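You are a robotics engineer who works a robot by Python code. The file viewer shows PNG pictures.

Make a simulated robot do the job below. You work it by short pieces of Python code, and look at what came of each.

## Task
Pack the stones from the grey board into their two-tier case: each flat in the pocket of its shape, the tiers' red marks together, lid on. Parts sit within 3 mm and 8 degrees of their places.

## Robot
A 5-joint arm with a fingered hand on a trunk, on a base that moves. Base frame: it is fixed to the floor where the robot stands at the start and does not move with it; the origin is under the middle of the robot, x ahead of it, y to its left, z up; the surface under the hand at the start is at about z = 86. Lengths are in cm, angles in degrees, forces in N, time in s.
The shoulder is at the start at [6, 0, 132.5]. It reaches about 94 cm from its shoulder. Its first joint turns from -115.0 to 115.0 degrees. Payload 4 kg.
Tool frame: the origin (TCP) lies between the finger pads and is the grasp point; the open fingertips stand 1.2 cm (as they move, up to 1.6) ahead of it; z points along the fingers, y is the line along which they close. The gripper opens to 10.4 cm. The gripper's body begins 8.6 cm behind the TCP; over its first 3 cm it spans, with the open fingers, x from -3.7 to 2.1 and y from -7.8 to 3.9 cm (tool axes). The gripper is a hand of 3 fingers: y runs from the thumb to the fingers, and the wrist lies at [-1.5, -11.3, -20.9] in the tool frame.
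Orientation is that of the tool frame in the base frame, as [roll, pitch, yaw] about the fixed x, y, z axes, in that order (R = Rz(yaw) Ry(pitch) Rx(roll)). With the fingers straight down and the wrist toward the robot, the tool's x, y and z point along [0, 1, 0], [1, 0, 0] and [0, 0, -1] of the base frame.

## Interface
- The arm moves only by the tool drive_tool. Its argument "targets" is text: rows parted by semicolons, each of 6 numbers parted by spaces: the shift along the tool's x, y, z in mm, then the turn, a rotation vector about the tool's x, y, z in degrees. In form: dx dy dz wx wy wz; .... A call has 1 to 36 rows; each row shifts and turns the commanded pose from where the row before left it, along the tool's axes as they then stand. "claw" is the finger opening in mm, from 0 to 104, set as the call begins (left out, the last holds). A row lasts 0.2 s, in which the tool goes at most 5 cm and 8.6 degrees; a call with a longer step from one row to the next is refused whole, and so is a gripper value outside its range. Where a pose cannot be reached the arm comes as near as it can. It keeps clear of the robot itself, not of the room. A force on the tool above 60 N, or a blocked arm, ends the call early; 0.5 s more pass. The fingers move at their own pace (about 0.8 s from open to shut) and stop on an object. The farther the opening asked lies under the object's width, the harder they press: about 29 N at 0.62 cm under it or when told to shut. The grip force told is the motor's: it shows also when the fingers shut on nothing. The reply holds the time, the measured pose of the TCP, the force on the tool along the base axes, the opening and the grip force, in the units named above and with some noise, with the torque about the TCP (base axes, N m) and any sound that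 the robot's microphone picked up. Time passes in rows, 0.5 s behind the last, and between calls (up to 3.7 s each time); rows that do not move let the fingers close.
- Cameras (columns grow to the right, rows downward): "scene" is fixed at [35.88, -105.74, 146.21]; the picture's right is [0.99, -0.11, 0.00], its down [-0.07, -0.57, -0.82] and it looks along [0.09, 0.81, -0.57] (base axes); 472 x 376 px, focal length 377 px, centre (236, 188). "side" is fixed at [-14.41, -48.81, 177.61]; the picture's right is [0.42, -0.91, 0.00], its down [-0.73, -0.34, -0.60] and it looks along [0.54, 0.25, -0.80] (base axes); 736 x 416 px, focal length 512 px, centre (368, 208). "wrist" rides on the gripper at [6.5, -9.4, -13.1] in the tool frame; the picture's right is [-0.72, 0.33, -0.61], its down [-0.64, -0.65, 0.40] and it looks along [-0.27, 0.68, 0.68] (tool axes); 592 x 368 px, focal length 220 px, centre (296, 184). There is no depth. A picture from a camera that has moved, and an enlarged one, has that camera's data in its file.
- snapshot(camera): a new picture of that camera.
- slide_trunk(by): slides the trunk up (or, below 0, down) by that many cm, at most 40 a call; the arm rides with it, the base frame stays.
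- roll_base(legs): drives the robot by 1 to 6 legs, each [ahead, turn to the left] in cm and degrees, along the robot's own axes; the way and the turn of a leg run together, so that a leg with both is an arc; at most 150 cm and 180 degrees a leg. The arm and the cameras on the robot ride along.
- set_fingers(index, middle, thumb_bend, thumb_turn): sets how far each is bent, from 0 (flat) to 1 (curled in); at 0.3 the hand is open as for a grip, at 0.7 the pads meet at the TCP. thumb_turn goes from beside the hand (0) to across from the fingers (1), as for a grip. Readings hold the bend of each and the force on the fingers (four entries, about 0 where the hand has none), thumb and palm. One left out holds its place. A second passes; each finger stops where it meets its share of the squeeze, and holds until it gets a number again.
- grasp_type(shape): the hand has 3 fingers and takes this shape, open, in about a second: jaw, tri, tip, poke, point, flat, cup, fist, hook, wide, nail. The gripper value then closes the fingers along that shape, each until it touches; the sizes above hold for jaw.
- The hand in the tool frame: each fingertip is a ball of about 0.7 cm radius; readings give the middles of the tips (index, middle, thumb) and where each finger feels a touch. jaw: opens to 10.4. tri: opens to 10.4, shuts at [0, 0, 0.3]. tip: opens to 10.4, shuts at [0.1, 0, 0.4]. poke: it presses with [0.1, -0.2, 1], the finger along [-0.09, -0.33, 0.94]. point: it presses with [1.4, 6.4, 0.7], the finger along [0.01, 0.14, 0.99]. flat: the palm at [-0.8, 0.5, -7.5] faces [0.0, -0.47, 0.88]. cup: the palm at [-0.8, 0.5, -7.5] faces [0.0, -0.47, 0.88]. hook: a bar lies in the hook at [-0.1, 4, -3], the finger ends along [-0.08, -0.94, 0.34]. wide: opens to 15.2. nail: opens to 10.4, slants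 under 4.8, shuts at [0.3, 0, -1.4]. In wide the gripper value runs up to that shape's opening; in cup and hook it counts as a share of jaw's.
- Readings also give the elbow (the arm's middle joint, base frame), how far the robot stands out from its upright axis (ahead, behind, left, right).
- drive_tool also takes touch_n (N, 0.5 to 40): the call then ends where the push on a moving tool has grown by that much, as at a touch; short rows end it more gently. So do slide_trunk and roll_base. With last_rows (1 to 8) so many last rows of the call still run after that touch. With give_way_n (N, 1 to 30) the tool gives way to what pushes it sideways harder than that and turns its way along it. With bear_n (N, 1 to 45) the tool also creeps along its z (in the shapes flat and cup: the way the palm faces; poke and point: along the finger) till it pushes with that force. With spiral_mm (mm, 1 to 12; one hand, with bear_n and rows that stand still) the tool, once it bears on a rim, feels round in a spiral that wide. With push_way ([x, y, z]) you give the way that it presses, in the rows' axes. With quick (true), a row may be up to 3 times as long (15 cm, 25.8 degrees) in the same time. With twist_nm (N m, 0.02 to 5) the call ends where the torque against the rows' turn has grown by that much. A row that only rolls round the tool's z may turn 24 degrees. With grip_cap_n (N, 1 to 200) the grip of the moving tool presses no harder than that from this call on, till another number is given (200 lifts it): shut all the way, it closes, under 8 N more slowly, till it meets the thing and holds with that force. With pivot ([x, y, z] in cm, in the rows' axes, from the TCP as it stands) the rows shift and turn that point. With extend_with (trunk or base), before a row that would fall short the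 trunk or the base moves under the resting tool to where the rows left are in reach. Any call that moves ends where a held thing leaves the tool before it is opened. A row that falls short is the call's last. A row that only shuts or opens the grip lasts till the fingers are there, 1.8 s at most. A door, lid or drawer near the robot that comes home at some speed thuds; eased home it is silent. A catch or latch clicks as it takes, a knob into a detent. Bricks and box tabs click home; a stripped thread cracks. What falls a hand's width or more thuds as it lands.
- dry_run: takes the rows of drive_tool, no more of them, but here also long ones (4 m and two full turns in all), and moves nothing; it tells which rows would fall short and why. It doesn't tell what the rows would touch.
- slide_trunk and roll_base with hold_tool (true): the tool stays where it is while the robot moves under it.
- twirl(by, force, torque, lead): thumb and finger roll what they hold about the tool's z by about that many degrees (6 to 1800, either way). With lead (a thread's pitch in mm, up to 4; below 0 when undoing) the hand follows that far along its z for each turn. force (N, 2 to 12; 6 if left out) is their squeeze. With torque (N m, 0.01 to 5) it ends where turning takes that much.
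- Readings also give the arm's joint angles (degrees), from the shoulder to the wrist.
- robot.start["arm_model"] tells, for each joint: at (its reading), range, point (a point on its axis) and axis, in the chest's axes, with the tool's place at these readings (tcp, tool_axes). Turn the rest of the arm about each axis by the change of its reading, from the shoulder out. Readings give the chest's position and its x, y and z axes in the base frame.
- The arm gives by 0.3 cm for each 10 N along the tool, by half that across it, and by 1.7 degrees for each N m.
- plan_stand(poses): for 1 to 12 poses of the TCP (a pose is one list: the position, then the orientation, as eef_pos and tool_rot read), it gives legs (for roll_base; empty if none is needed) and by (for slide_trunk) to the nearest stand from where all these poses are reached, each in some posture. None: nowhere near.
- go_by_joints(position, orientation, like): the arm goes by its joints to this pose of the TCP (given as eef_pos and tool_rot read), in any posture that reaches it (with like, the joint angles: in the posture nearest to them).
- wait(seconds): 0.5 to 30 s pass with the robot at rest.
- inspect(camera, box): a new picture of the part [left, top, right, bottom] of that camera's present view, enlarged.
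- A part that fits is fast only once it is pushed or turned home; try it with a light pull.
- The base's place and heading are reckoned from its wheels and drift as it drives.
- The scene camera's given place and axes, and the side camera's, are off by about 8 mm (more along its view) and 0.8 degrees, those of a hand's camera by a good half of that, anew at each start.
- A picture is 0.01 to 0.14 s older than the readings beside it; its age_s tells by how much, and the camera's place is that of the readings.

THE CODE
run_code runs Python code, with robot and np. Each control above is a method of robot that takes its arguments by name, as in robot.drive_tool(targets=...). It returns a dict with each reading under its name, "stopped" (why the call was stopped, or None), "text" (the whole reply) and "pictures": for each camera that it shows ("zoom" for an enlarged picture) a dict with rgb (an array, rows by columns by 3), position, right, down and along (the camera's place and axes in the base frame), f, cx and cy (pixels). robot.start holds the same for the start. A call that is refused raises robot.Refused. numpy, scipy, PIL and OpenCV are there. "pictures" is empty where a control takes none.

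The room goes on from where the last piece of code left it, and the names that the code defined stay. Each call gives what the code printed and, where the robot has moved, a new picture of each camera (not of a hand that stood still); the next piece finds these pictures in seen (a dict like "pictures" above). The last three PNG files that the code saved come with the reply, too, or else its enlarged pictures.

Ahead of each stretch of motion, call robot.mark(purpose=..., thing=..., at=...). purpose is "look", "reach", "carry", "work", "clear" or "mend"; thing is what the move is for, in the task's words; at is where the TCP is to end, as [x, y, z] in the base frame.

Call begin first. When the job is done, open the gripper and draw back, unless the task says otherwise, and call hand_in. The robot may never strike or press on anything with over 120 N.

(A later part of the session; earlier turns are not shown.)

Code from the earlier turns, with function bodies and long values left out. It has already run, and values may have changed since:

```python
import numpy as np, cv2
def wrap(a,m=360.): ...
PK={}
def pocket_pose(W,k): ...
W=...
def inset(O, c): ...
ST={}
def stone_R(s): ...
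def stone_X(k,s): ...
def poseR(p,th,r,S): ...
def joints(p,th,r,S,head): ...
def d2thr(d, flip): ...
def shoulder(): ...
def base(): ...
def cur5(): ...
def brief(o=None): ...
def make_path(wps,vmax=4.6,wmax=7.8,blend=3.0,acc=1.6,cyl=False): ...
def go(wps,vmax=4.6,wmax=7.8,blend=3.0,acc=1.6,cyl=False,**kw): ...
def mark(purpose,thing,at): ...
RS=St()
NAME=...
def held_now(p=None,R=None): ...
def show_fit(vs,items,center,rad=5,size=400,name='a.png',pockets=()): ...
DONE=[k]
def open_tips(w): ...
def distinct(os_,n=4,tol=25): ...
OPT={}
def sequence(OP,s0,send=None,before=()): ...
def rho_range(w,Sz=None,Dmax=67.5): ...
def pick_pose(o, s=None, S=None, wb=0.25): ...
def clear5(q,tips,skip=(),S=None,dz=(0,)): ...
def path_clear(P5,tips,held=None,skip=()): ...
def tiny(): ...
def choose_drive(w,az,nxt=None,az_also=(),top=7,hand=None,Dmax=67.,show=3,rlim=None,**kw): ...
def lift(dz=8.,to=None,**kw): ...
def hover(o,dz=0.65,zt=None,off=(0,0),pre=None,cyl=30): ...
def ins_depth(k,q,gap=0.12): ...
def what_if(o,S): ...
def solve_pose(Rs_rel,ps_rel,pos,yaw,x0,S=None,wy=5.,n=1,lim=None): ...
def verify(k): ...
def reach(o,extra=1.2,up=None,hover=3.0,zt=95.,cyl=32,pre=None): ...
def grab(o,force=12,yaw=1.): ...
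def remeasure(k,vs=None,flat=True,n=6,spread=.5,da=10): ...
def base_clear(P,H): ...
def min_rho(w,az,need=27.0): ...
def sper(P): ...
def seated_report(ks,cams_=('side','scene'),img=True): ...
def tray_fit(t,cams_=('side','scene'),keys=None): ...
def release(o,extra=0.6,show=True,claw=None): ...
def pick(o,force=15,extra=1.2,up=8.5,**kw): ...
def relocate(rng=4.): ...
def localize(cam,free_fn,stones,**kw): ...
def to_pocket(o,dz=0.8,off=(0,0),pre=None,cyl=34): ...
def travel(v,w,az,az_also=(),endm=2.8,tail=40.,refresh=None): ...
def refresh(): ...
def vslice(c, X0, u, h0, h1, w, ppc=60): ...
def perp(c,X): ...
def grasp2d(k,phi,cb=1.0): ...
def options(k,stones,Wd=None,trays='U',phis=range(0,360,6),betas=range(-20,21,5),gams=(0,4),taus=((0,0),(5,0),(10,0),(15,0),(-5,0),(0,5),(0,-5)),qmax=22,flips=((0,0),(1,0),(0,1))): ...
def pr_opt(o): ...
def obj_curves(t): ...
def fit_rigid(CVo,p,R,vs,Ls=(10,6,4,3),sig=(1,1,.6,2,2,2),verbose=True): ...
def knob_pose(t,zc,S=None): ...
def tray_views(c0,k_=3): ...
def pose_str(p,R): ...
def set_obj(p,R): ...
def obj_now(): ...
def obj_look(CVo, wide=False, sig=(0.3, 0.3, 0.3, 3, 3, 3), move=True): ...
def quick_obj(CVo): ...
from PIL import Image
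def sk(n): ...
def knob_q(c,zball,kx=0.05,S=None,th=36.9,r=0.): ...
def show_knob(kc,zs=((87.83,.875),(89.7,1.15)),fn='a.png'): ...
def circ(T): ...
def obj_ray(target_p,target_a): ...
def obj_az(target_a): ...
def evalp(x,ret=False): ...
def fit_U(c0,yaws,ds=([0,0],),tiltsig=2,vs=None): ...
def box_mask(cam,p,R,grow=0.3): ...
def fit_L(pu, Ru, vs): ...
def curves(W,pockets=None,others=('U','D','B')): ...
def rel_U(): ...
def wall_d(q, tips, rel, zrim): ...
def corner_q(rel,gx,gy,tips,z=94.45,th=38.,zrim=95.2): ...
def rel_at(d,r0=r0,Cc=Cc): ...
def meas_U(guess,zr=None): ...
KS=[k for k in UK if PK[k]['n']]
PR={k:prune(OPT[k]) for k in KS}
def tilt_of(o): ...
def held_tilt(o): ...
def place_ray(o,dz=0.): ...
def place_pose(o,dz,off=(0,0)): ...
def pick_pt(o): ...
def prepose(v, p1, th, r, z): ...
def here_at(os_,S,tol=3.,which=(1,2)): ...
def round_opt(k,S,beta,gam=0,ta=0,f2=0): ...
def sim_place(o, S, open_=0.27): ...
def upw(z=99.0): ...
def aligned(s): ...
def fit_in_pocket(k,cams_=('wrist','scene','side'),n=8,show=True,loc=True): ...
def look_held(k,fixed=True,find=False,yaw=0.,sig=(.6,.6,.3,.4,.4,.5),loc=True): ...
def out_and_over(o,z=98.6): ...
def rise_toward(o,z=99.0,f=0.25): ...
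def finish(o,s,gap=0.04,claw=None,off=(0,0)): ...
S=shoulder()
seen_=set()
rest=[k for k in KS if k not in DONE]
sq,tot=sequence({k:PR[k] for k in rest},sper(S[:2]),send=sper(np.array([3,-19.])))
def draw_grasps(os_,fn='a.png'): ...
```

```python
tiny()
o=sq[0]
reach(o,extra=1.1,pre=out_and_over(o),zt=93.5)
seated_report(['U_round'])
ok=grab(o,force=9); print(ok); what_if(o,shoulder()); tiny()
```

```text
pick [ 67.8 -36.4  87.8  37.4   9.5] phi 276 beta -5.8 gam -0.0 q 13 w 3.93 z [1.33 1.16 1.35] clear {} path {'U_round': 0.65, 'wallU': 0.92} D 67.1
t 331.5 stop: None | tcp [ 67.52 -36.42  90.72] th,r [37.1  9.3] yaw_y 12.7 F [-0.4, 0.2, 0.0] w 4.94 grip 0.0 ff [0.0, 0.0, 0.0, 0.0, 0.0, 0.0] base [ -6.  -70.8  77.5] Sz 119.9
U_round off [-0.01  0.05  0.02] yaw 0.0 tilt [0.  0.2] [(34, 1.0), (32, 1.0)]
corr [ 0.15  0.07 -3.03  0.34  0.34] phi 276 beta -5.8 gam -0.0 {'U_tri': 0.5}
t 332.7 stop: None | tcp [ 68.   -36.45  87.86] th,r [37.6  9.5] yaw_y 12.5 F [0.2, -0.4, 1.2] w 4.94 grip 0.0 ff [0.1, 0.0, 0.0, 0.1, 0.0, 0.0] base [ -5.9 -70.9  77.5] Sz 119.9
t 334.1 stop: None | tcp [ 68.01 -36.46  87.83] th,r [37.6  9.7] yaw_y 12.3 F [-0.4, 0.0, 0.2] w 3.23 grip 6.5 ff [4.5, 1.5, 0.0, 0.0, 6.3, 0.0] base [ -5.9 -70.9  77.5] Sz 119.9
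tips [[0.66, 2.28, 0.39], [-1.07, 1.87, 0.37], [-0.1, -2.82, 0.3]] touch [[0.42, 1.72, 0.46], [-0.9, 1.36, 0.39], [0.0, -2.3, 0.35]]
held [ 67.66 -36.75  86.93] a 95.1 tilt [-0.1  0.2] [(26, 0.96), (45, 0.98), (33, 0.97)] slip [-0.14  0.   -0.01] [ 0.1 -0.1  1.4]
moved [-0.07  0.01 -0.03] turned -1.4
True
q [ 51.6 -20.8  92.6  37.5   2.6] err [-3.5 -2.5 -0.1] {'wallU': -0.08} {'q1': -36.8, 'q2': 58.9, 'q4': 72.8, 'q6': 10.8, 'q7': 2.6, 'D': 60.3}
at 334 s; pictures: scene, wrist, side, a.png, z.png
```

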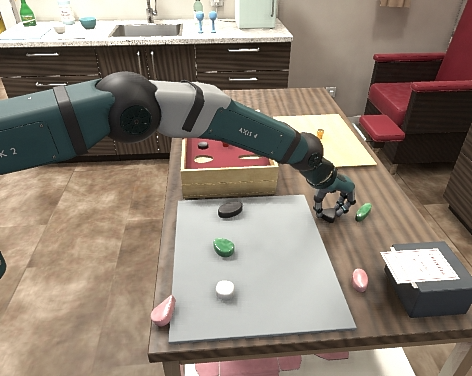

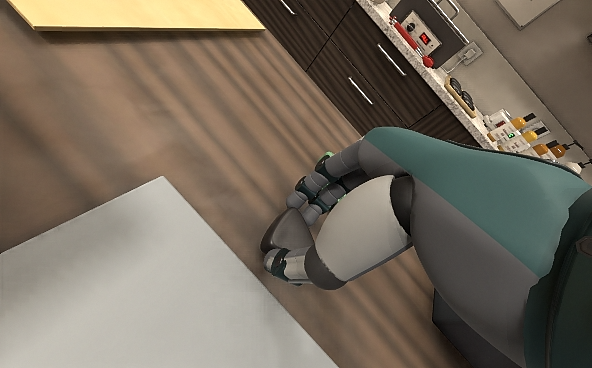

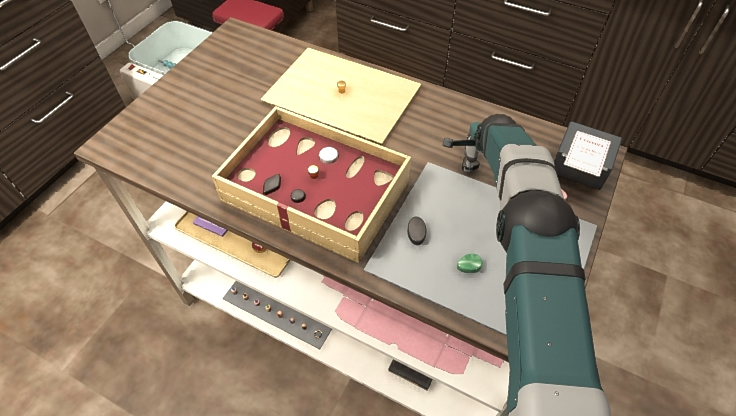

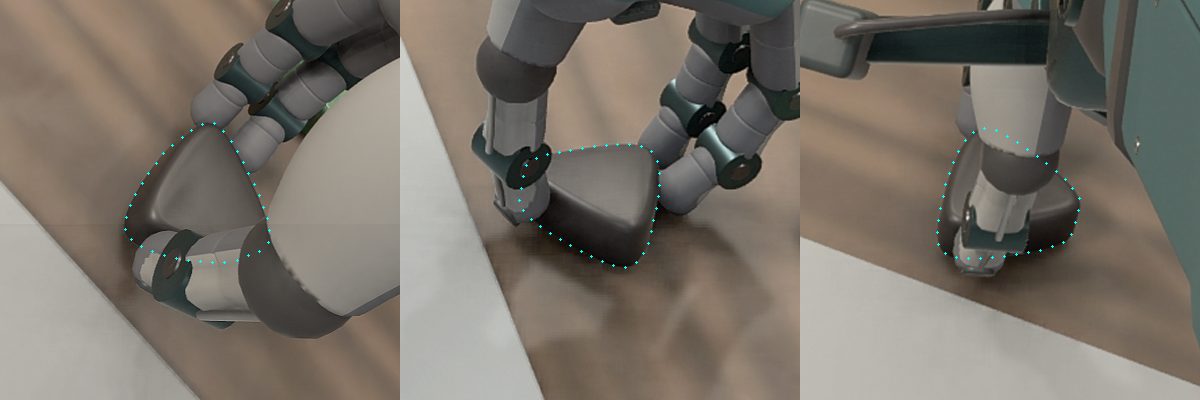

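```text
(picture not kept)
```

```python
tiny()
pre=rise_toward(o,z=98.5,f=.15)
s=to_pocket(o,pre=pre,dz=0.9); print(aligned(s), RS.tips.tolist())
q,e=place_pose(o,0.25); d,zb=ins_depth(o['k'],q,0.04); q[2]-=d; print(q,e,d-zb,clear5(q,RS.tips,skip=[o['k']]),wall_d(q,RS.tips,rel_U(),W['Uz']))
tiny()
```

```text
held [ 67.64 -36.73  86.93] a 94.7 tilt [-0.1  0.2] [(26, 0.96)] slip [ 0.02 -0.01  0.  ] [-0.   0.   0.4]
hover [ 51.5 -20.8  94.1  42.4   1.7] err [-3.8 -2.7 -0.2] path {'wallU': 0.81} in {'wallU': 0.52} depth 0.37 D 58.4
t 336.7 stop: None | tcp [ 51.47 -20.72  94.11] th,r [42.3  1.6] yaw_y 35.6 F [-0.2, -0.2, -0.6] w 3.02 grip 5.6 ff [4.4, 1.5, 0.0, 0.0, 5.7, 0.0] base [ -6.  -70.8  77.5] Sz 119.9
held [ 51.58 -21.36  93.11] a 118.1 tilt [-1.5 -6.2] [(26, 0.96), (17, 0.94), (22, 0.86)] slip [0.01 0.   0.07] [ 0.8  0.  -0.3]
to pocket [0.01 0.05] yaw -0.4
True [[0.73, 2.29, 0.55], [-1.07, 1.87, 0.37], [-0.1, -2.82, 0.3]]
[ 51.49 -20.83  92.99  43.15   2.17] [-3.52 -2.48 -0.15] 0.4847863269616175 {'wallU': 0.51} [ 0.53 12.63 26.26  0.51]
at 337 s; pictures: scene, wrist, side, a.png, z.png
```

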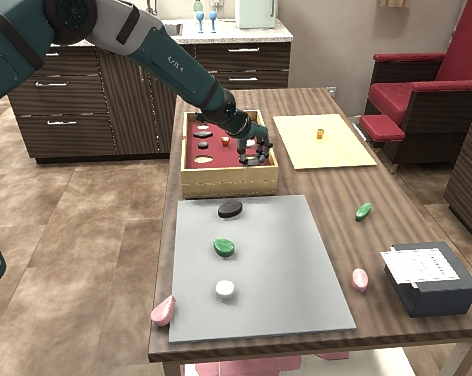

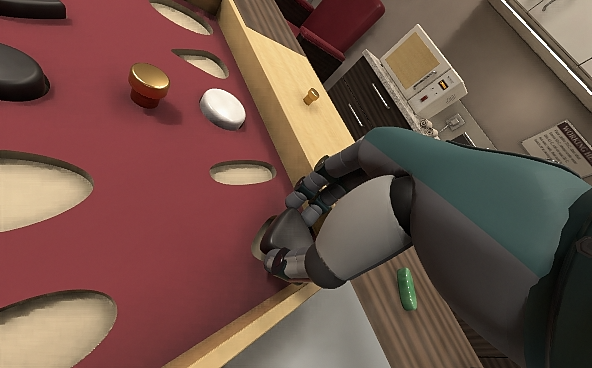

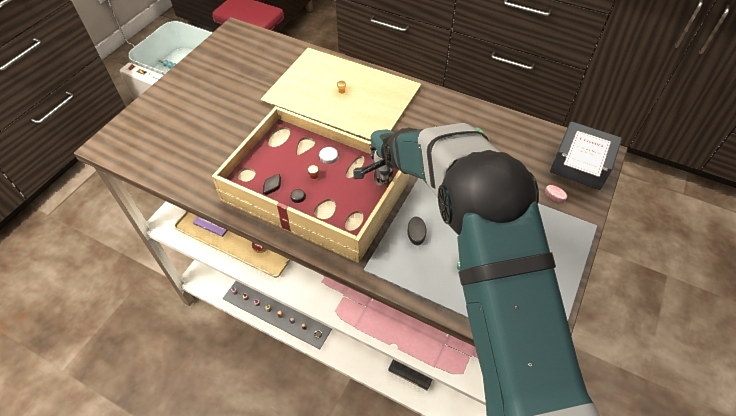

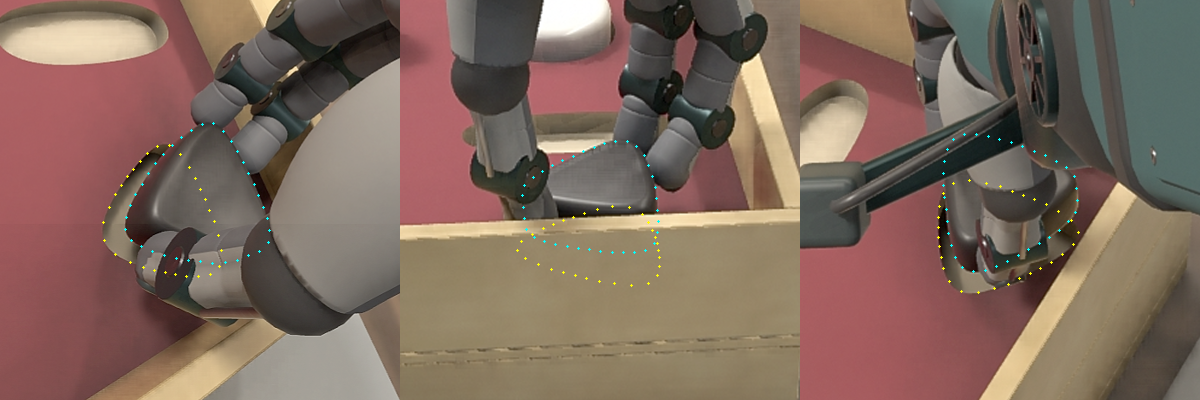

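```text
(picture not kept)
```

```python
tiny()
finish(o,s,claw=42); tiny()
```

```text
insert [-0.06  0.04 -1.06  0.84  0.54] err [-3.5 -2.5 -0.1] depth 0.48 {'wallU': 0.51}
t 338.0 stop: None | tcp [ 51.48 -21.07  92.94] th,r [43.1  2.4] yaw_y 34.9 F [0.3, -0.2, -0.2] w 3.26 grip 6.0 ff [5.3, 2.0, 0.1, 0.0, 6.3, 0.0] base [ -5.9 -70.9  77.5] Sz 119.9
reached dz -0.05 dF [0.5 0.  0.4]
t 339.0 stop: None | tcp [ 51.49 -21.07  92.94] th,r [43.1  2.4] yaw_y 34.9 F [0.5, -0.9, 0.4] w 4.14 grip 0.0 ff [0.0, 0.0, 0.1, 0.0, 0.2, 0.0] base [ -5.9 -70.9  77.5] Sz 119.9
[[0.54, 2.94, 0.36], [-1.14, 2.73, 0.45], [0.08, -2.95, 0.29]]
at 339 s; pictures: scene, wrist, side, a.png, z.png
```

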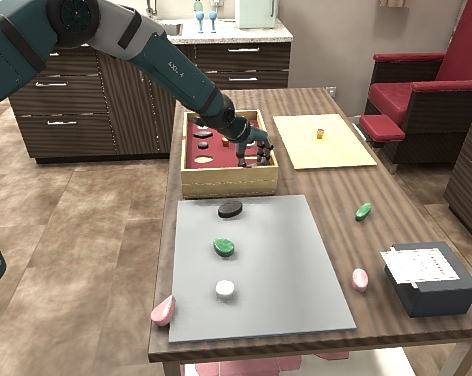

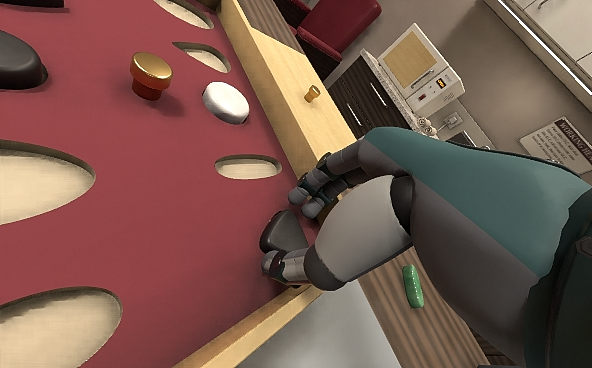

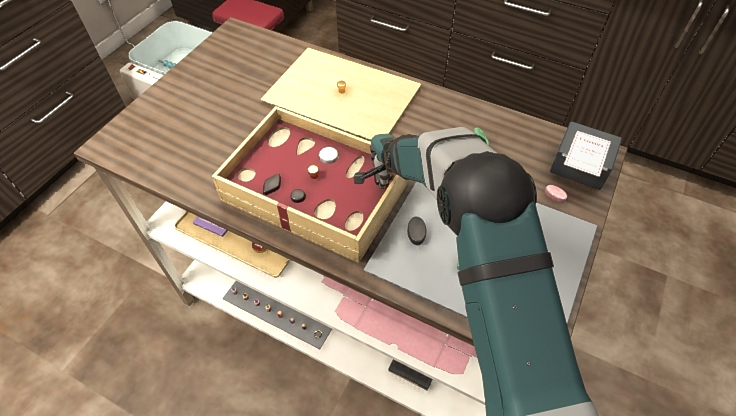

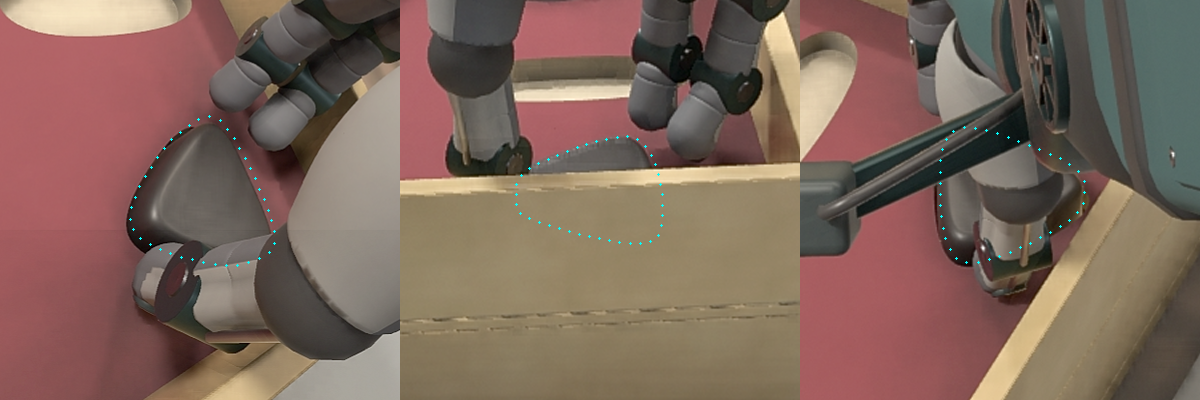

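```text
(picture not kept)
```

```python
tiny()
def sim2(o,S,xs=2.0,op=.2,show=True):
    k=o['k']; q,g=pick_pose(o,S=S); R=poseR(q[:3],q[3],q[4],S)[0]; s=ST[k]; old=RS.held
    RS.held=dict(k=k,p=R.T@(s['p']-q[:3]),R=R.T@stone_R(s)); pc,pa=pocket_pose(W,k); w,az,yaw,pp,RR=place_ray(o); h=RS.held; Q=held_tilt(dict(o,tb=0))
    rho=max(min_rho(w,az),rho_range(w)[0]); S2=np.r_[w[:2]-rho*np.array([np.cos(np.radians(az)),np.sin(np.radians(az))]),S[2]]
    q2,e=solve_pose(h['R']@Q.T,h['p']-h['R'][:,2]*(s['h']/2-.3),pc+[0,0,.3],yaw,np.clip(d2thr(h['R']@Q.T@[0,0,-1.],o['f2']),[-79,-169],[79,169]),S=S2,n=PK[k]['n'])
    R2=poseR(q2[:3],q2[3],q2[4],S2)[0]; zt=(q2[:3]+g['tips']@R2.T)[:,2]-[.75,.75,.92]; X=stone_X(k,held_now(q2[:3],R2)); zb=X[:,2].min(); d=min(zt.min()-W['Uin']-.04,zb-W['Uin']+.71); q2[2]-=d
    hs=held_now(q2[:3],R2); O=inset(PK[k]['O'],s['c']+.15); zr=(np.c_[O,np.full(len(O),-s['h']/2)]@stone_R(hs).T+hs['p'])[:,2]-W['Uin']
    T=g['tips']+np.array([[0,1,0],[0,1,0],[0,-1,0]])*op; RS.held=old; J=joints(q2[:3],q2[3],q2[4],S2,0); J1=joints(q[:3],q[3],q[4],S,0)
    print(f"{k} phi{g['phi']:.0f} b{g['beta']:.0f} g{g['gam']:.0f} t{o['ta']},{o['tb']} q{g['q']:.0f} th,r {q[3]:.0f},{q[4]:.0f} D{J1['D']:.0f} q6 {J1['q6']:.0f}",clear5(q,open_tips(g['w']+1.1),skip=[k],S=S,dz=(0,1,2)),f"| az {az:.0f} S2 {S2[:2].round(0)} th,r {q2[3]:.0f},{q2[4]:.0f} err {e.round(1)} D{J['D']:.0f} q6 {J['q6']:.0f} bottom {zr.min():.2f}..{zr.max():.2f}",clear5(q2,g['tips'],skip=[k],S=S2,dz=(0,.5,1)),clear5(q2,T,skip=[k],S=S2,dz=(0,.5,1)))
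    return q2,S2
S=shoulder(); seen_=set()
for x in here_at(OPT['U_oval'],S,tol=5,which=(1,)):
    key=(x['phi'],x['beta'],x['ta'],x['tb'])
    if key in seen_ or x['gam'] or x['f1']: continue
    seen_.add(key); sim2(x,S)
    if len(seen_)>7: break
```

```text
U_oval phi-0 b-5 g-0 t5,0 q12 th,r 37,9 D48 q6 -12 {} | az 5 S2 [4. 3.] th,r -32,-170 err [-0.2 -0.  -0.2] D59 q6 79 bottom -0.33..0.22 {'wallU': 0.14} {'wallU': 0.04}
U_oval phi12 b4 g-0 t5,0 q15 th,r 37,-6 D48 q6 -11 {} | az 4 S2 [4. 3.] th,r -33,170 err [1.5 0.9 2.2] D59 q6 80 bottom -0.38..0.08 {'wallU': 0.18} {'wallU': 0.06}
U_oval phi354 b-10 g-0 t5,0 q16 th,r 38,16 D47 q6 -13 {} | az 5 S2 [4. 4.] th,r -33,-162 err [-0. -0.  0.] D59 q6 81 bottom -0.24..0.30 {'wallU': 0.19} {'wallU': 0.09}
U_oval phi-0 b-5 g-0 t10,0 q12 th,r 37,9 D48 q6 -12 {} | az 7 S2 [4. 2.] th,r -27,-169 err [-0. -0.  0.] D57 q6 73 bottom -0.28..0.81 {'wallU': 0.38} {'wallU': 0.18}
U_oval phi12 b4 g-0 t10,0 q15 th,r 37,-6 D48 q6 -11 {} | az 3 S2 [4. 4.] th,r -27,170 err [0.9 0.3 1.5] D56 q6 72 bottom -0.34..0.70 {'wallU': 0.57} {'wallU': 0.37}
U_oval phi18 b7 g0 t5,0 q19 th,r 38,-12 D48 q6 -11 {} | az 4 S2 [4. 3.] th,r -33,166 err [ 0.  0. -0.] D59 q6 80 bottom -0.36..0.17 {'wallU': 0.31} {'wallU': 0.2}
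U_oval phi18 b7 g0 t10,0 q19 th,r 38,-12 D48 q6 -11 {} | az 2 S2 [4. 4.] th,r -28,164 err [ 0.  0. -0.] D57 q6 73 bottom -0.32..0.73 {'wallU': 0.71} {'wallU': 0.53}
U_oval phi354 b-10 g-0 t10,0 q16 th,r 38,16 D47 q6 -13 {} | az 8 S2 [4. 2.] th,r -28,-159 err [-0. -0.  0.] D58 q6 74 bottom -0.21..0.88 {'wallU': 0.43} {'wallU': 0.24}
at 339 s; pictures: z.png
```

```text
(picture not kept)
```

```python
tiny()
o=[x for x in OPT['U_oval'] if x['phi']==0 and x['beta']==-6 and x['gam']==0 and x['ta']==5 and x['f1']==0 and x['f2']==1][0]
o=dict(o,phi=358,beta=-7,ta=6); sim2(o,S)
q,g=pick_pose(o); c=cur5()
# leave the corner first with the fingers as they are, open on the way
up=c.copy(); up[2]=96.8; up[:2]+=[-.3,.15]
mark('clear',NAME['U_tri'],up[:3])
r=go([up],vmax=2.2,acc=1.2); brief()
over=q.copy(); over[2]=98.; over[:2]=q[:2]+.3*(c[:2]-q[:2]); hi=cur5(); hi[2]=98.6; hi[:2]+=.15*(q[:2]-c[:2])
reach(o,extra=1.1,pre=[hi,over],zt=94.)
seated_report(['U_tri'],cams_=('side',))
ok=grab(o,force=10); print(ok); tiny()
```

```text
U_oval phi358 b-7 g-0 t6,0 q13 th,r 38,11 D48 q6 -12 {} | az 6 S2 [4. 3.] th,r -32,-167 err [-0. -0.  0.] D59 q6 79 bottom -0.30..0.35 {'wallU': 0.28} {'wallU': 0.1}
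t 340.2 stop: None | tcp [ 51.28 -20.68  96.88] th,r [43.1  2.2] yaw_y 35.4 F [-0.1, 0.2, -0.4] w 4.12 grip 0.1 ff [0.0, 0.0, 0.0, 0.0, 0.0, 0.0] base [ -5.9 -70.9  77.5] Sz 119.9
pick [ 44.  -32.7  88.6  37.5  10.8] phi 358 beta -6.6 gam -0.0 q 13 w 6.30 z [1.34 1.15 1.35] clear {} path {} D 47.7
t 342.0 stop: None | tcp [ 43.77 -32.84  91.54] th,r [37.5 10.6] yaw_y 23.1 F [-0.2, 0.2, -0.3] w 7.49 grip 0.2 ff [0.1, 0.0, 0.0, 0.0, 0.0, 0.0] base [ -5.9 -70.9  77.5] Sz 119.9
U_tri off [-0.06  0.05 -0.08] yaw -1.1 tilt [ 0.3 -0. ] [(33, 1.0)]
corr [ 0.05 -0.03 -2.92  0.03  0.18] phi 358 beta -6.6 gam -0.0 {'U_oval': 0.4}
t 343.2 stop: None | tcp [ 44.21 -32.43  88.52] th,r [37.4 10.7] yaw_y 23.2 F [0.9, -1.1, -0.1] w 7.49 grip 0.0 ff [0.0, 0.1, 0.1, 0.0, 0.0, 0.1] base [ -5.7 -70.8  77.6] Sz 119.9
t 344.7 stop: None | tcp [ 44.12 -32.46  88.43] th,r [37.4 10.7] yaw_y 23.2 F [0.1, 0.2, -0.8] w 5.85 grip 10.3 ff [4.6, 3.7, 0.1, 0.0, 8.8, 0.0] base [ -5.7 -70.8  77.6] Sz 119.9
tips [[0.64, 3.62, 0.37], [-1.21, 3.6, 0.36], [-0.02, -3.88, 0.28]] touch [[0.33, 3.18, 0.42], [-0.86, 3.14, 0.42], [-0.05, -3.31, 0.32]]
held [ 44.07 -32.83  87.8 ] a 24.4 tilt [-0.3  0.3] [(32, 1.0), (58, 1.0), (26, 0.92)] slip [0.01 0.11 0.17] [ 0.3 -0.2  0.7]
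moved [-0.01 -0.05  0.03] turned -0.7
True
at 345 s; pictures: scene, wrist, side, a.png, z.png
```

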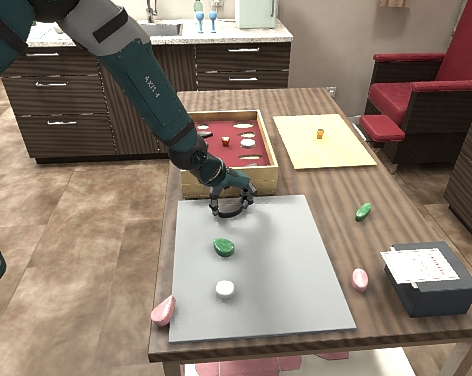

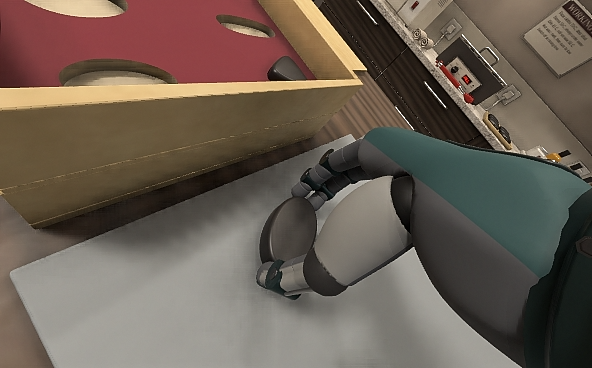

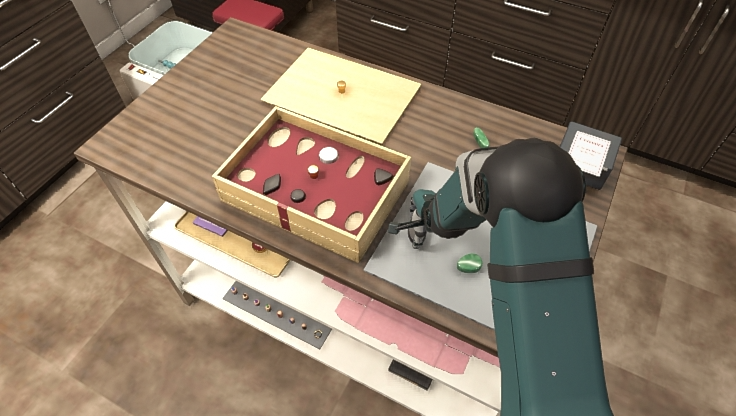

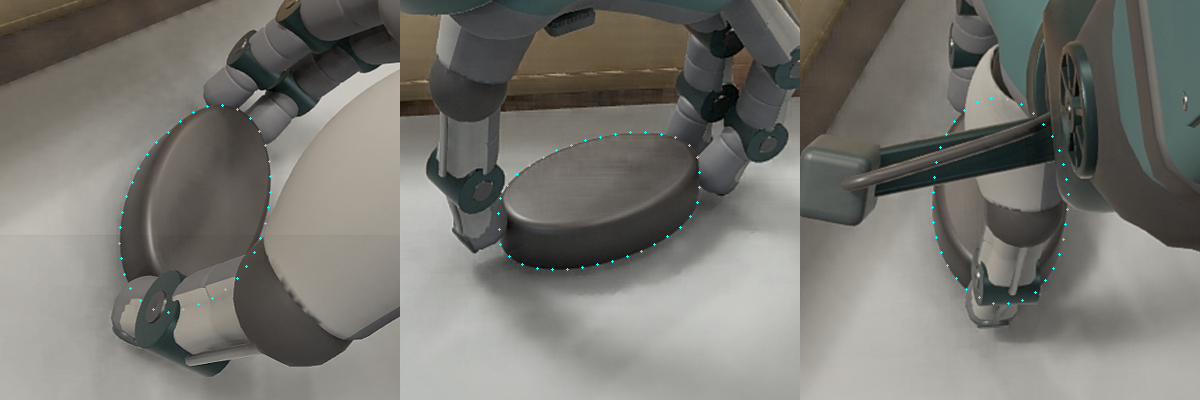

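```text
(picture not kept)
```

```python
tiny()
k=o['k']; w,az,yaw,pp,RR=place_ray(o); mark('carry',NAME[k],pp)
r=lift(11.0); s,vs=look_held(k); show_fit(vs,[(k,s)],s['p'],rad=6)
w,az,yaw,pp,RR=place_ray(o); print('az',az,min_rho(w,az))
nx=sq[2]; v=choose_drive(w,az,az_also=(-60,),nxt=(nx['w1'],nx['az1']))
tiny()
```

```text
t 346.5 stop: None | tcp [ 43.99 -32.85  99.71] th,r [37.5 10.6] yaw_y 23.1 F [0.4, 0.4, -1.1] w 5.83 grip 9.6 ff [5.6, 5.1, 0.0, 0.0, 9.9, 0.1] base [ -5.8 -70.9  77.6] Sz 119.9
held [ 44.01 -33.05  98.84] a 23.7 tilt [-0.6  0.1] [(32, 1.0), (58, 1.0), (31, 0.84)] slip [-0.02  0.01  0.01] [ 0.  -0.3  0.5]
az 7.6850085420901735 58.5
149 165 [[-6.0, 18.0], [39.0, 11.0], [38.0, -64.0]] [-4. -3. 43.] rho 62.3 of 66.8
157 174 [[-6.0, 20.0], [60.0, -2.0], [18.0, -67.0]] [-5. -2. 29.] rho 62.7 of 66.8
167 184 [[-6.0, 19.0], [67.0, -4.0], [12.0, -78.0]] [-5. -1. 15.] rho 62.2 of 66.8
at 347 s; pictures: scene, wrist, side, a.png, z.png
```

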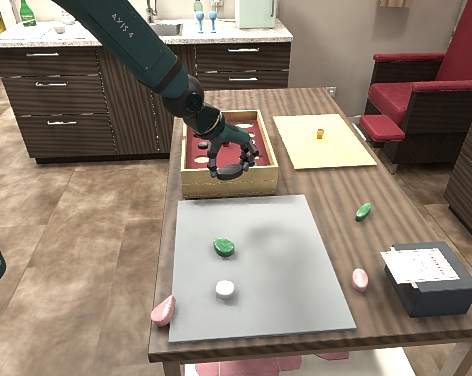

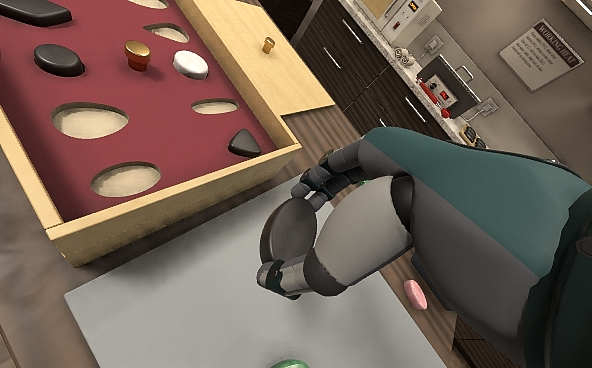

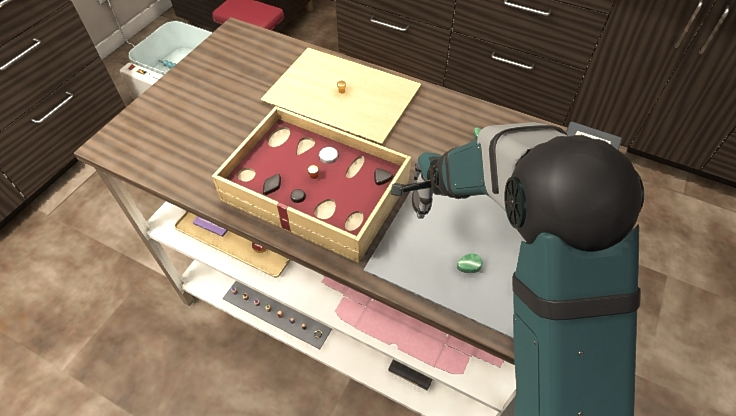

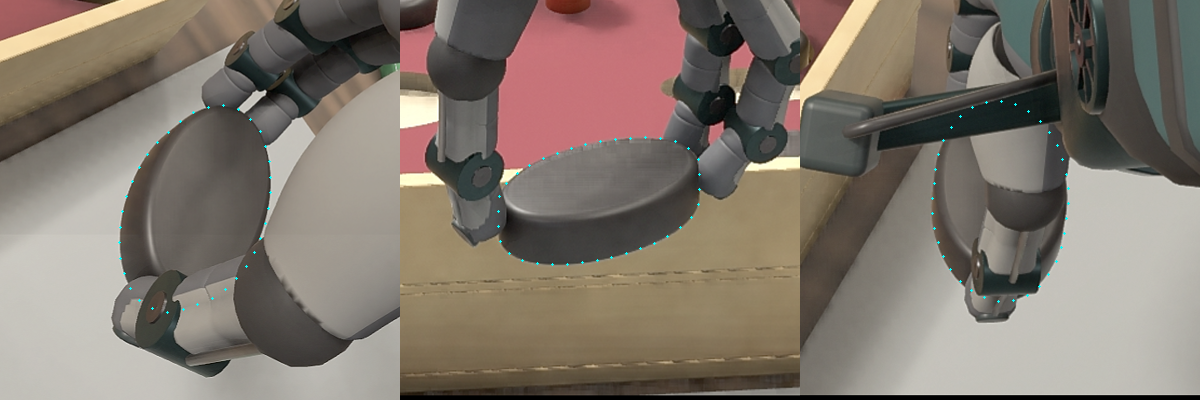

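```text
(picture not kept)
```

```python
tiny()
mark('carry',NAME[k],pp)
travel(v,w,az,az_also=(-60,)); print(shoulder(),RS.fixed)
s,vs=look_held(k,fixed=False,loc=False)
q,e=place_pose(o,0.9); c=cur5(); print(c.round(1),q.round(1),e.round(1))
tiny()
```

```text
odo [-3.5 -2.6 40.5] planned [-4.1 -3.3 42.8] t 353.1 stop None
coarse [ 1.  -0.5] -1.5 score 208 med 62 n 392
base [-3.1 -2.5 41.6] clear 5.2 
[  1.41   1.49 119.76] True
held [59.29 -1.1  98.79] a -11.1 tilt [-0.4  0.4] [(32, 1.0)] slip [-0.  0.  0.] [ 0.2  0.  -1.3]
[59.4 -0.8 99.6 37.6 10.9] [  52.5    5.5   94.   -32.1 -165.7] [-0.5 -0.1  0. ]
at 353 s; pictures: scene, wrist, side, z.png
```

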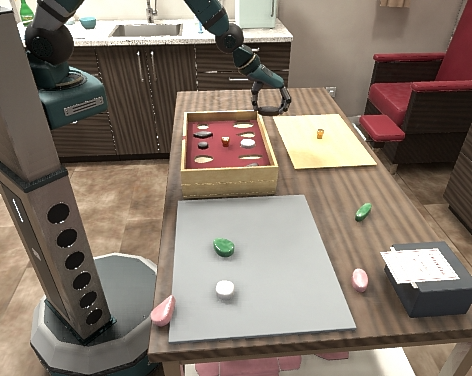

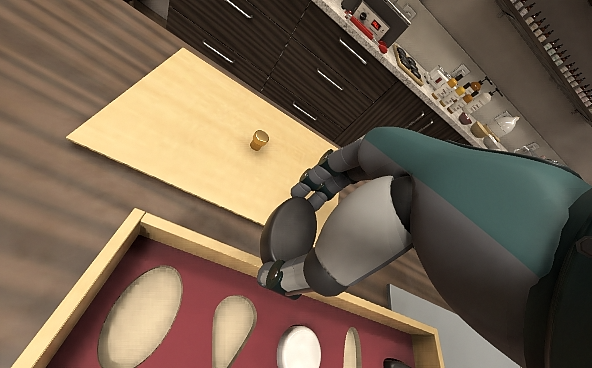

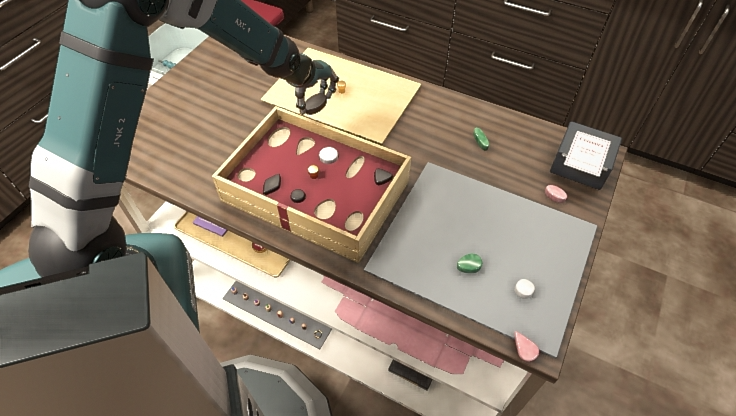

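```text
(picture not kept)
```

```python
tiny()
def flip_wps(c,q,z=101.):
    f=lambda t,th,u: np.r_[c[:2]+t*(q[:2]-c[:2]),z,th,c[4]+u*(q[4]-c[4])]
    return [f(.3,14,.33),f(.75,3,.9)]
pre=flip_wps(c,q)
top=q.copy(); top[2]=99.; P5=make_path(pre+[top,q],vmax=4.,blend=2.2); print(len(P5),path_clear(P5,RS.tips,RS.held))
S=shoulder(); print([ (round(joints(x[:3],x[3],x[4],S,0)['D']),round(joints(x[:3],x[3],x[4],S,0)['q6'])) for x in P5[::3]])
s=hover(o,dz=1.3,pre=pre); print(aligned(s), RS.tips.tolist(), RS.o['joint angles'])
q,e=place_pose(o,0.25); d,zb=ins_depth(o['k'],q,0.04); q[2]-=d; print(q,e,d-zb,clear5(q,RS.tips,skip=[o['k']]),wall_d(q,RS.tips,rel_U(),W['Uz']))
tiny()
```

```text
31 {'wallU': 0.4}
[(46, 1), (49, 13), (52, 26), (54, 37), (53, 38), (52, 40), (51, 41), (50, 42), (53, 56), (60, 82), (61, 84)]
hover [  52.5    5.5   94.4  -32.1 -165.7] err [-0.5 -0.1  0. ] path {'wallU': 0.4} in {'wallU': 0.4} depth 0.24 D 61.2
t 359.7 stop: None | tcp [52.74  5.4  94.56] th,r [ -32.3 -165.8] yaw_y 175.6 F [-0.2, -0.2, -0.6] w 5.74 grip 9.9 ff [7.3, 6.6, 0.0, 0.0, 10.1, 0.1] base [-3.1 -2.5 41.6] Sz 119.7
held [52.76  5.68 93.6 ] a 176.2 tilt [-2.8 -5.1] [(32, 0.97), (61, 0.93), (50, 1.0)] slip [-0.    0.05  0.06] [-0.7  1.9  1.3]
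to pocket [-0.05  0.07] yaw 1.4
True [[0.56, 3.56, 0.42], [-1.16, 3.5, 0.42], [-0.01, -3.84, 0.39]] [34.5, 58.4, 0.0, 68.9, 0.0, 84.9, -165.7]
[  52.56    5.5    93.15  -31.18 -167.72] [-1.15 -0.15  0.03] 0.37168669843848706 {'wallU': 0.26} [ 0.26 11.23  1.32 28.93]
at 360 s; pictures: scene, wrist, side, a.png, z.png
```

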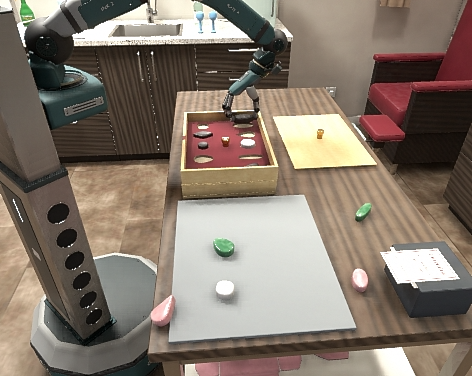

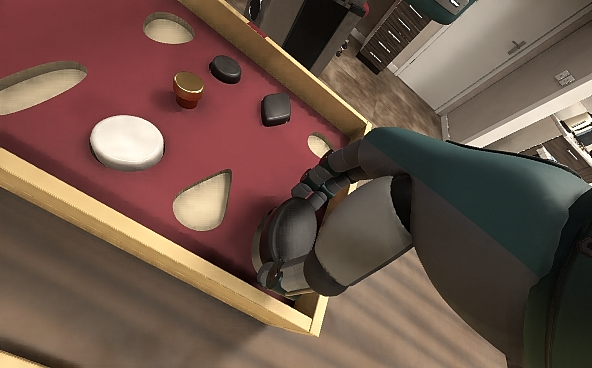

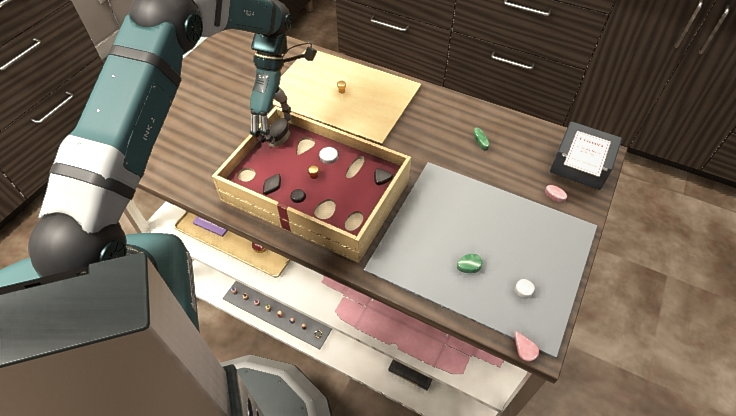

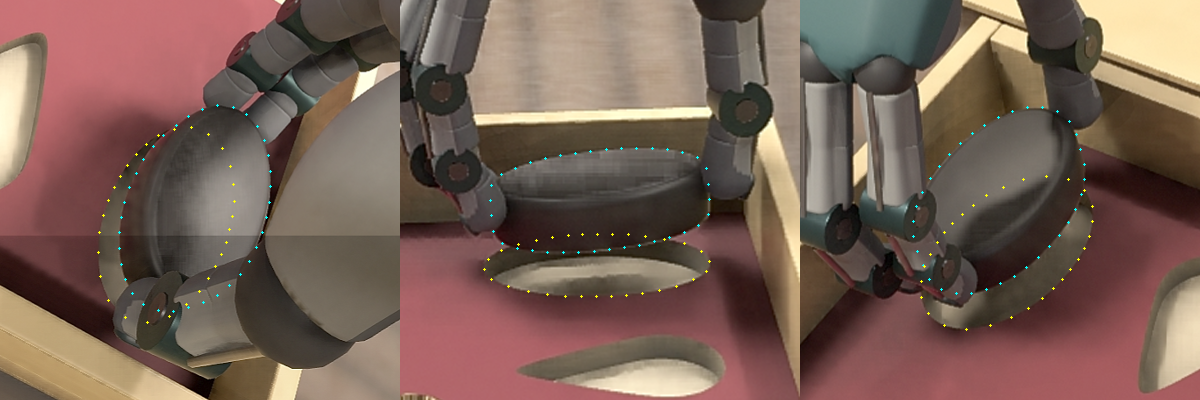

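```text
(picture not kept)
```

```python
tiny()
finish(o,s,claw=66,off=(-0.07,0)); tiny()
```

```text
insert [-0.19  0.07 -1.36  1.13 -1.96] err [-1.2 -0.1  0. ] depth 0.37 {'wallU': 0.33}
t 361.0 stop: None | tcp [52.24  5.57 93.11] th,r [ -31.3 -167.7] yaw_y 177.2 F [-0.2, 0.6, 0.6] w 5.74 grip 9.8 ff [7.3, 7.8, 0.0, 0.0, 10.2, 0.0] base [-3.1 -2.4 41.6] Sz 119.7
reached dz -0.04 dF [0.  0.8 1.2]
t 362.0 stop: None | tcp [52.26  5.59 93.12] th,r [ -31.3 -167.6] yaw_y 177.2 F [0.7, -1.7, 1.3] w 6.54 grip 0.1 ff [0.0, 1.9, 0.1, 0.1, 0.1, 0.0] base [-3.2 -2.5 41.5] Sz 119.8
[[0.63, 3.92, 0.41], [-1.06, 3.85, 0.43], [-0.03, -4.24, 0.29]]
at 362 s; pictures: scene, wrist, side, a.png, z.png
```

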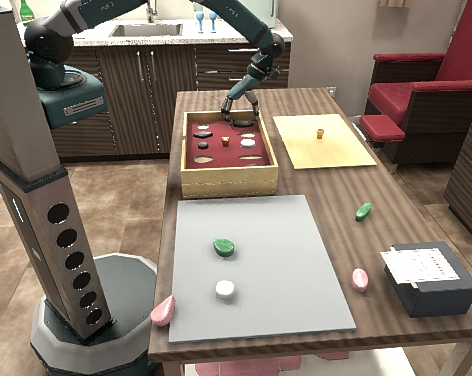

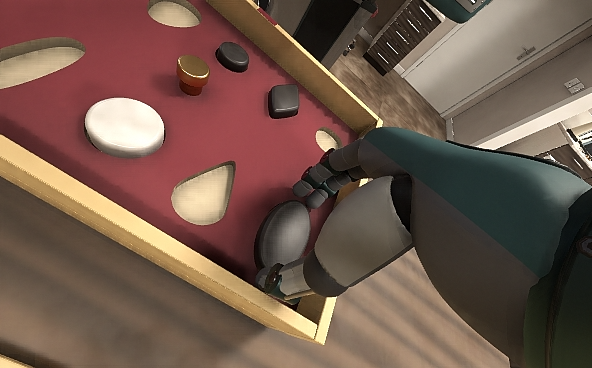

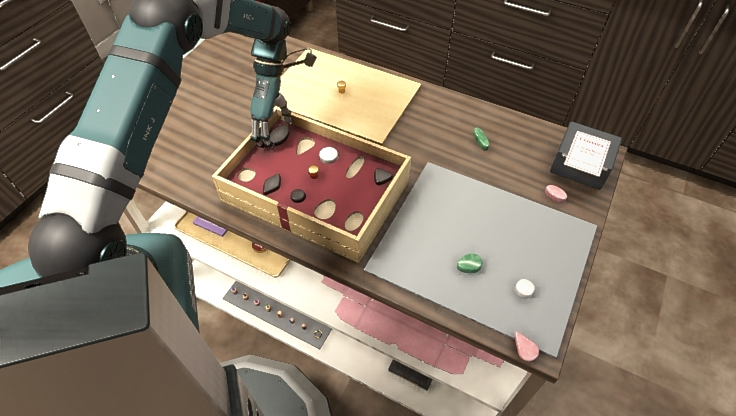

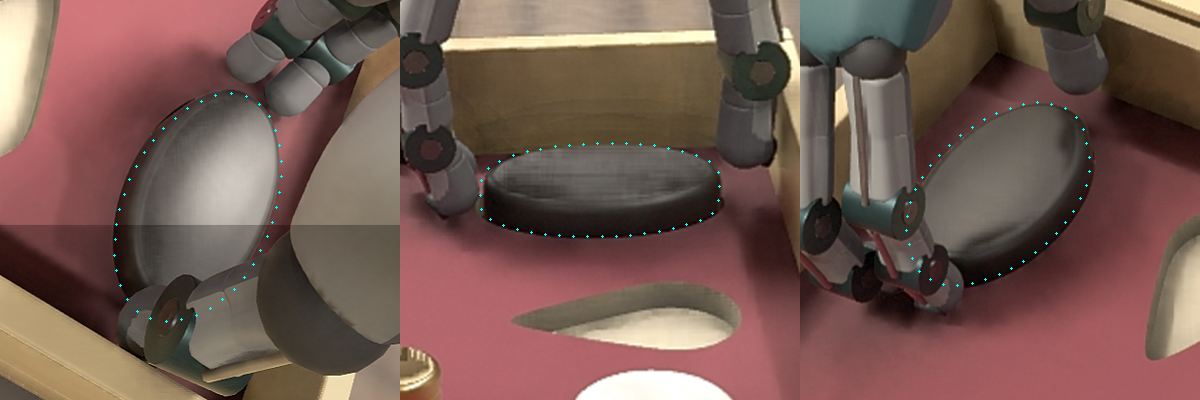

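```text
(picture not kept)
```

```python
tiny()
S=shoulder(); print(S,base())
def survey(k,S,n=7,tol=4,cond=lambda x:True):
    seen_=set(); out=[]
    for x in here_at(OPT[k],S,tol=tol,which=(1,)):
        key=(x['phi'],x['beta'],x['ta'],x['tb'],x['f1'],x['f2'],x['j'],x['gam'])
        if key in seen_ or not cond(x): continue
        seen_.add(key); print(len(out),'c%.1f f%d%d'%(x['cost'],x['f1'],x['f2']),end=' '); sim2(x,S); out.append(x)
        if len(out)>=n: break
    return out
c1=survey('U_sq',S,n=8,cond=lambda x:x['gam']==0 and x['f1']==0 and x['f2']==0)
for y in (-22,-28,-34):
    print('tear from',y); survey('U_tear',np.array([0.,y,120.]),n=2,cond=lambda x:x['f1']==0 and x['f2']==0 and abs(x['az2'])<70)
```

```text
[  1.33   1.51 119.72] [-3.16 -2.45 41.55]
0 c1.5 f00 U_sq phi318 b0 g0 t5,0 q11 th,r 37,-0 D60 q6 7 {} | az -45 S2 [ 5. 39.] th,r 32,-0 err [ 0. -0.  0.] D38 q6 -11 bottom -0.43..-0.14 {'wallU': 0.28} {'wallU': 0.19}
1 c1.7 f00 U_sq phi324 b5 g-0 t5,0 q11 th,r 37,-8 D60 q6 7 {} | az -45 S2 [ 5. 40.] th,r 32,-9 err [ 0. -0.  0.] D39 q6 -10 bottom -0.39..-0.09 {'wallU': 0.4} {'wallU': 0.31}
2 c1.7 f00 U_sq phi318 b0 g0 t0,5 q11 th,r 37,-0 D60 q6 7 {} | az -38 S2 [ 5. 31.] th,r 37,8 err [ 3.9 -2.9  0.1] D32 q6 -24 bottom -0.53..-0.24 {'wallU': 0.3} {'wallU': 0.22}
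3 c1.8 f00 U_sq phi324 b5 g-0 t0,5 q11 th,r 37,-8 D60 q6 7 {} | az -38 S2 [ 5. 31.] th,r 37,0 err [ 3.9 -2.9  0.1] D32 q6 -25 bottom -0.56..-0.27 {'wallU': 0.4} {'wallU': 0.34}
4 c1.9 f00 U_sq phi336 b13 g0 t0,0 q10 th,r 39,-21 D59 q6 4 {} | az -44 S2 [ 5. 39.] th,r 39,-21 err [-0.  0. -0.] D36 q6 -22 bottom -0.22..-0.22 {'wallU': 0.4} {'wallU': 0.34}
5 c1.9 f00 U_sq phi336 b13 g0 t0,5 q10 th,r 39,-21 D59 q6 4 {} | az -37 S2 [ 5. 32.] th,r 39,-14 err [ 3.9 -2.8  0.1] D32 q6 -26 bottom -0.39..-0.11 {'wallU': 0.63} {'wallU': 0.58}
6 c2.1 f00 U_sq phi312 b-4 g-0 t5,0 q13 th,r 37,7 D60 q6 6 {} | az -45 S2 [ 5. 37.] th,r 32,8 err [-0.  0. -0.] D37 q6 -12 bottom -0.37..-0.07 {'wallU': 0.3} {'wallU': 0.2}
7 c2.2 f00 U_sq phi312 b-4 g-0 t0,5 q13 th,r 37,7 D60 q6 6 {} | az -39 S2 [ 5. 31.] th,r 37,15 err [ 3.8 -2.9  0.1] D31 q6 -26 bottom -0.41..-0.14 {'wallU': 0.3} {'wallU': 0.2}
tear from -22
0 c1.8 f00 U_tear phi60 b6 g-0 t0,-5 q10 th,r 44,13 D36 q6 -37 {} | az 43 S2 [  2. -50.] th,r 37,-18 err [-3.5 -3.1 -0.1] D60 q6 11 bottom -0.51..-0.16 {'U_oval': 0.88, 'wallU': 0.5} {'U_oval': 0.8, 'wallU': 0.44}
1 c2.4 f00 U_tear phi66 b10 g0 t0,-5 q10 th,r 44,6 D36 q6 -38 {} | az 45 S2 [  2. -52.] th,r 38,-24 err [-3.3 -3.1 -0.1] D61 q6 13 bottom -0.40..-0.05 {'U_oval': 0.7, 'wallU': 0.98} {'U_oval': 0.6, 'wallU': 0.91}
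tear from -28
0 c2.7 f00 U_tear phi60 b4 g4 t0,-5 q10 th,r 40,17 D33 q6 -38 {} | az 44 S2 [  2. -51.] th,r 33,-17 err [-3.5 -3.2 -0.1] D63 q6 21 bottom -0.21..0.14 {'U_oval': 0.83, 'wallU': 0.32} {'U_oval': 0.74, 'wallU': 0.28}
1 c3.9 f00 U_tear phi54 b-1 g0 t0,-5 q12 th,r 44,25 D32 q6 -45 {} | az 47 S2 [  1. -58.] th,r 37,-6 err [-3.4 -3.5 -0.1] D66 q6 25 bottom -0.62..-0.24 {'U_oval': 1.14, 'wallU': -0.02} {'U_oval': 1.08, 'wallU': -0.08}
tear from -34
at 362 s; pictures: z.png
```

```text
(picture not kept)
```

```python
tiny()
rest=[k for k in KS if k not in DONE]
sq,tot=sequence({k:PR[k] for k in rest},sper(S[:2]),send=sper(np.array([3,-19.]))); print(tot)
for o_ in sq: pr_opt(o_)
c1=survey('U_sq',S,n=6,tol=5,cond=lambda x:x['gam']==0 and x['f1']==0 and x['f2']==0 and x['az2']>0)
```

```text
36.130559070473986
U_sq c2.4 phi300 b-12 g0 t-5,0 q12 du0.1 w3.5 in0.27 hi-0.01 f00 az-60/42 r55/38 m5.41(U_egg)/0.35(wallU) [ 4. -0.] [  3. -30.]
U_tear c2.7 phi60 b6 g4 t0,-5 q10 du-0.3 w3.4 in0.27 hi0.12 f00 az-54/42 r28/58 m9.19(U_sq)/0.41(wallU) [  3. -29.] [  2. -47.]
U_egg c3.4 phi240 b6 g0 t0,-5 q12 du-0.0 w3.9 in0.54 hi-0.17 f01 az1/43 r28/62 m8.59(U_oval)/1.08(wallU) [  2. -47.] [  2. -48.]
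U_ell c2.3 phi6 b6 g0 t0,0 q14 du0.1 w4.6 in0.40 hi-0.40 f00 az70/-4 r26/24 m1.80(card)/0.19(wallU) [ 55. -93.] [  3. -19.]
U_long c5.3 phi288 b-12 g0 t0,5 q18 du0.1 w2.4 in0.36 hi0.15 f00 az-14/-53 r63/60 m3.20(U_tri)/2.73(wallU) [  3. -21.] [ 6. 42.]
0 c2.4 f00 U_sq phi300 b-13 g0 t-5,0 q12 th,r 39,21 D59 q6 2 {} | az 43 S2 [  3. -31.] th,r 44,19 err [0. 0. 0.] D39 q6 -25 bottom -0.27..0.02 {'wallU': 0.42} {'wallU': 0.34}
1 c2.5 f00 U_sq phi300 b-13 g0 t0,0 q12 th,r 39,21 D59 q6 2 {} | az 44 S2 [  2. -34.] th,r 39,21 err [0. 0. 0.] D43 q6 -15 bottom -0.18..-0.18 {'wallU': 0.32} {'wallU': 0.24}
2 c2.8 f00 U_sq phi300 b-13 g0 t0,5 q12 th,r 39,21 D59 q6 2 {} | az 50 S2 [  2. -43.] th,r 38,28 err [2.8 3.5 0.1] D50 q6 -6 bottom -0.18..0.08 {'wallU': 0.4} {'wallU': 0.33}
3 c3.0 f00 U_sq phi300 b-13 g0 t0,-5 q12 th,r 39,21 D59 q6 2 {} | az 38 S2 [  3. -25.] th,r 38,13 err [-3.9 -2.8 -0.1] D37 q6 -21 bottom -0.43..-0.15 {'wallU': 0.19} {'wallU': 0.11}
4 c3.5 f00 U_sq phi300 b-13 g0 t5,0 q12 th,r 39,21 D59 q6 2 {} | az 46 S2 [  2. -37.] th,r 34,23 err [-0. -0. -0.] D46 q6 -4 bottom -0.15..0.14 {'wallU': 0.23} {'wallU': 0.15}
5 c3.9 f00 U_sq phi306 b-8 g0 t0,5 q13 th,r 38,13 D59 q6 5 {} | az 51 S2 [  2. -44.] th,r 37,21 err [2.8 3.6 0.1] D51 q6 -3 bottom -0.33..-0.06 {'wallU': 0.03} {'wallU': -0.07}
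at 362 s; pictures: z.png
```

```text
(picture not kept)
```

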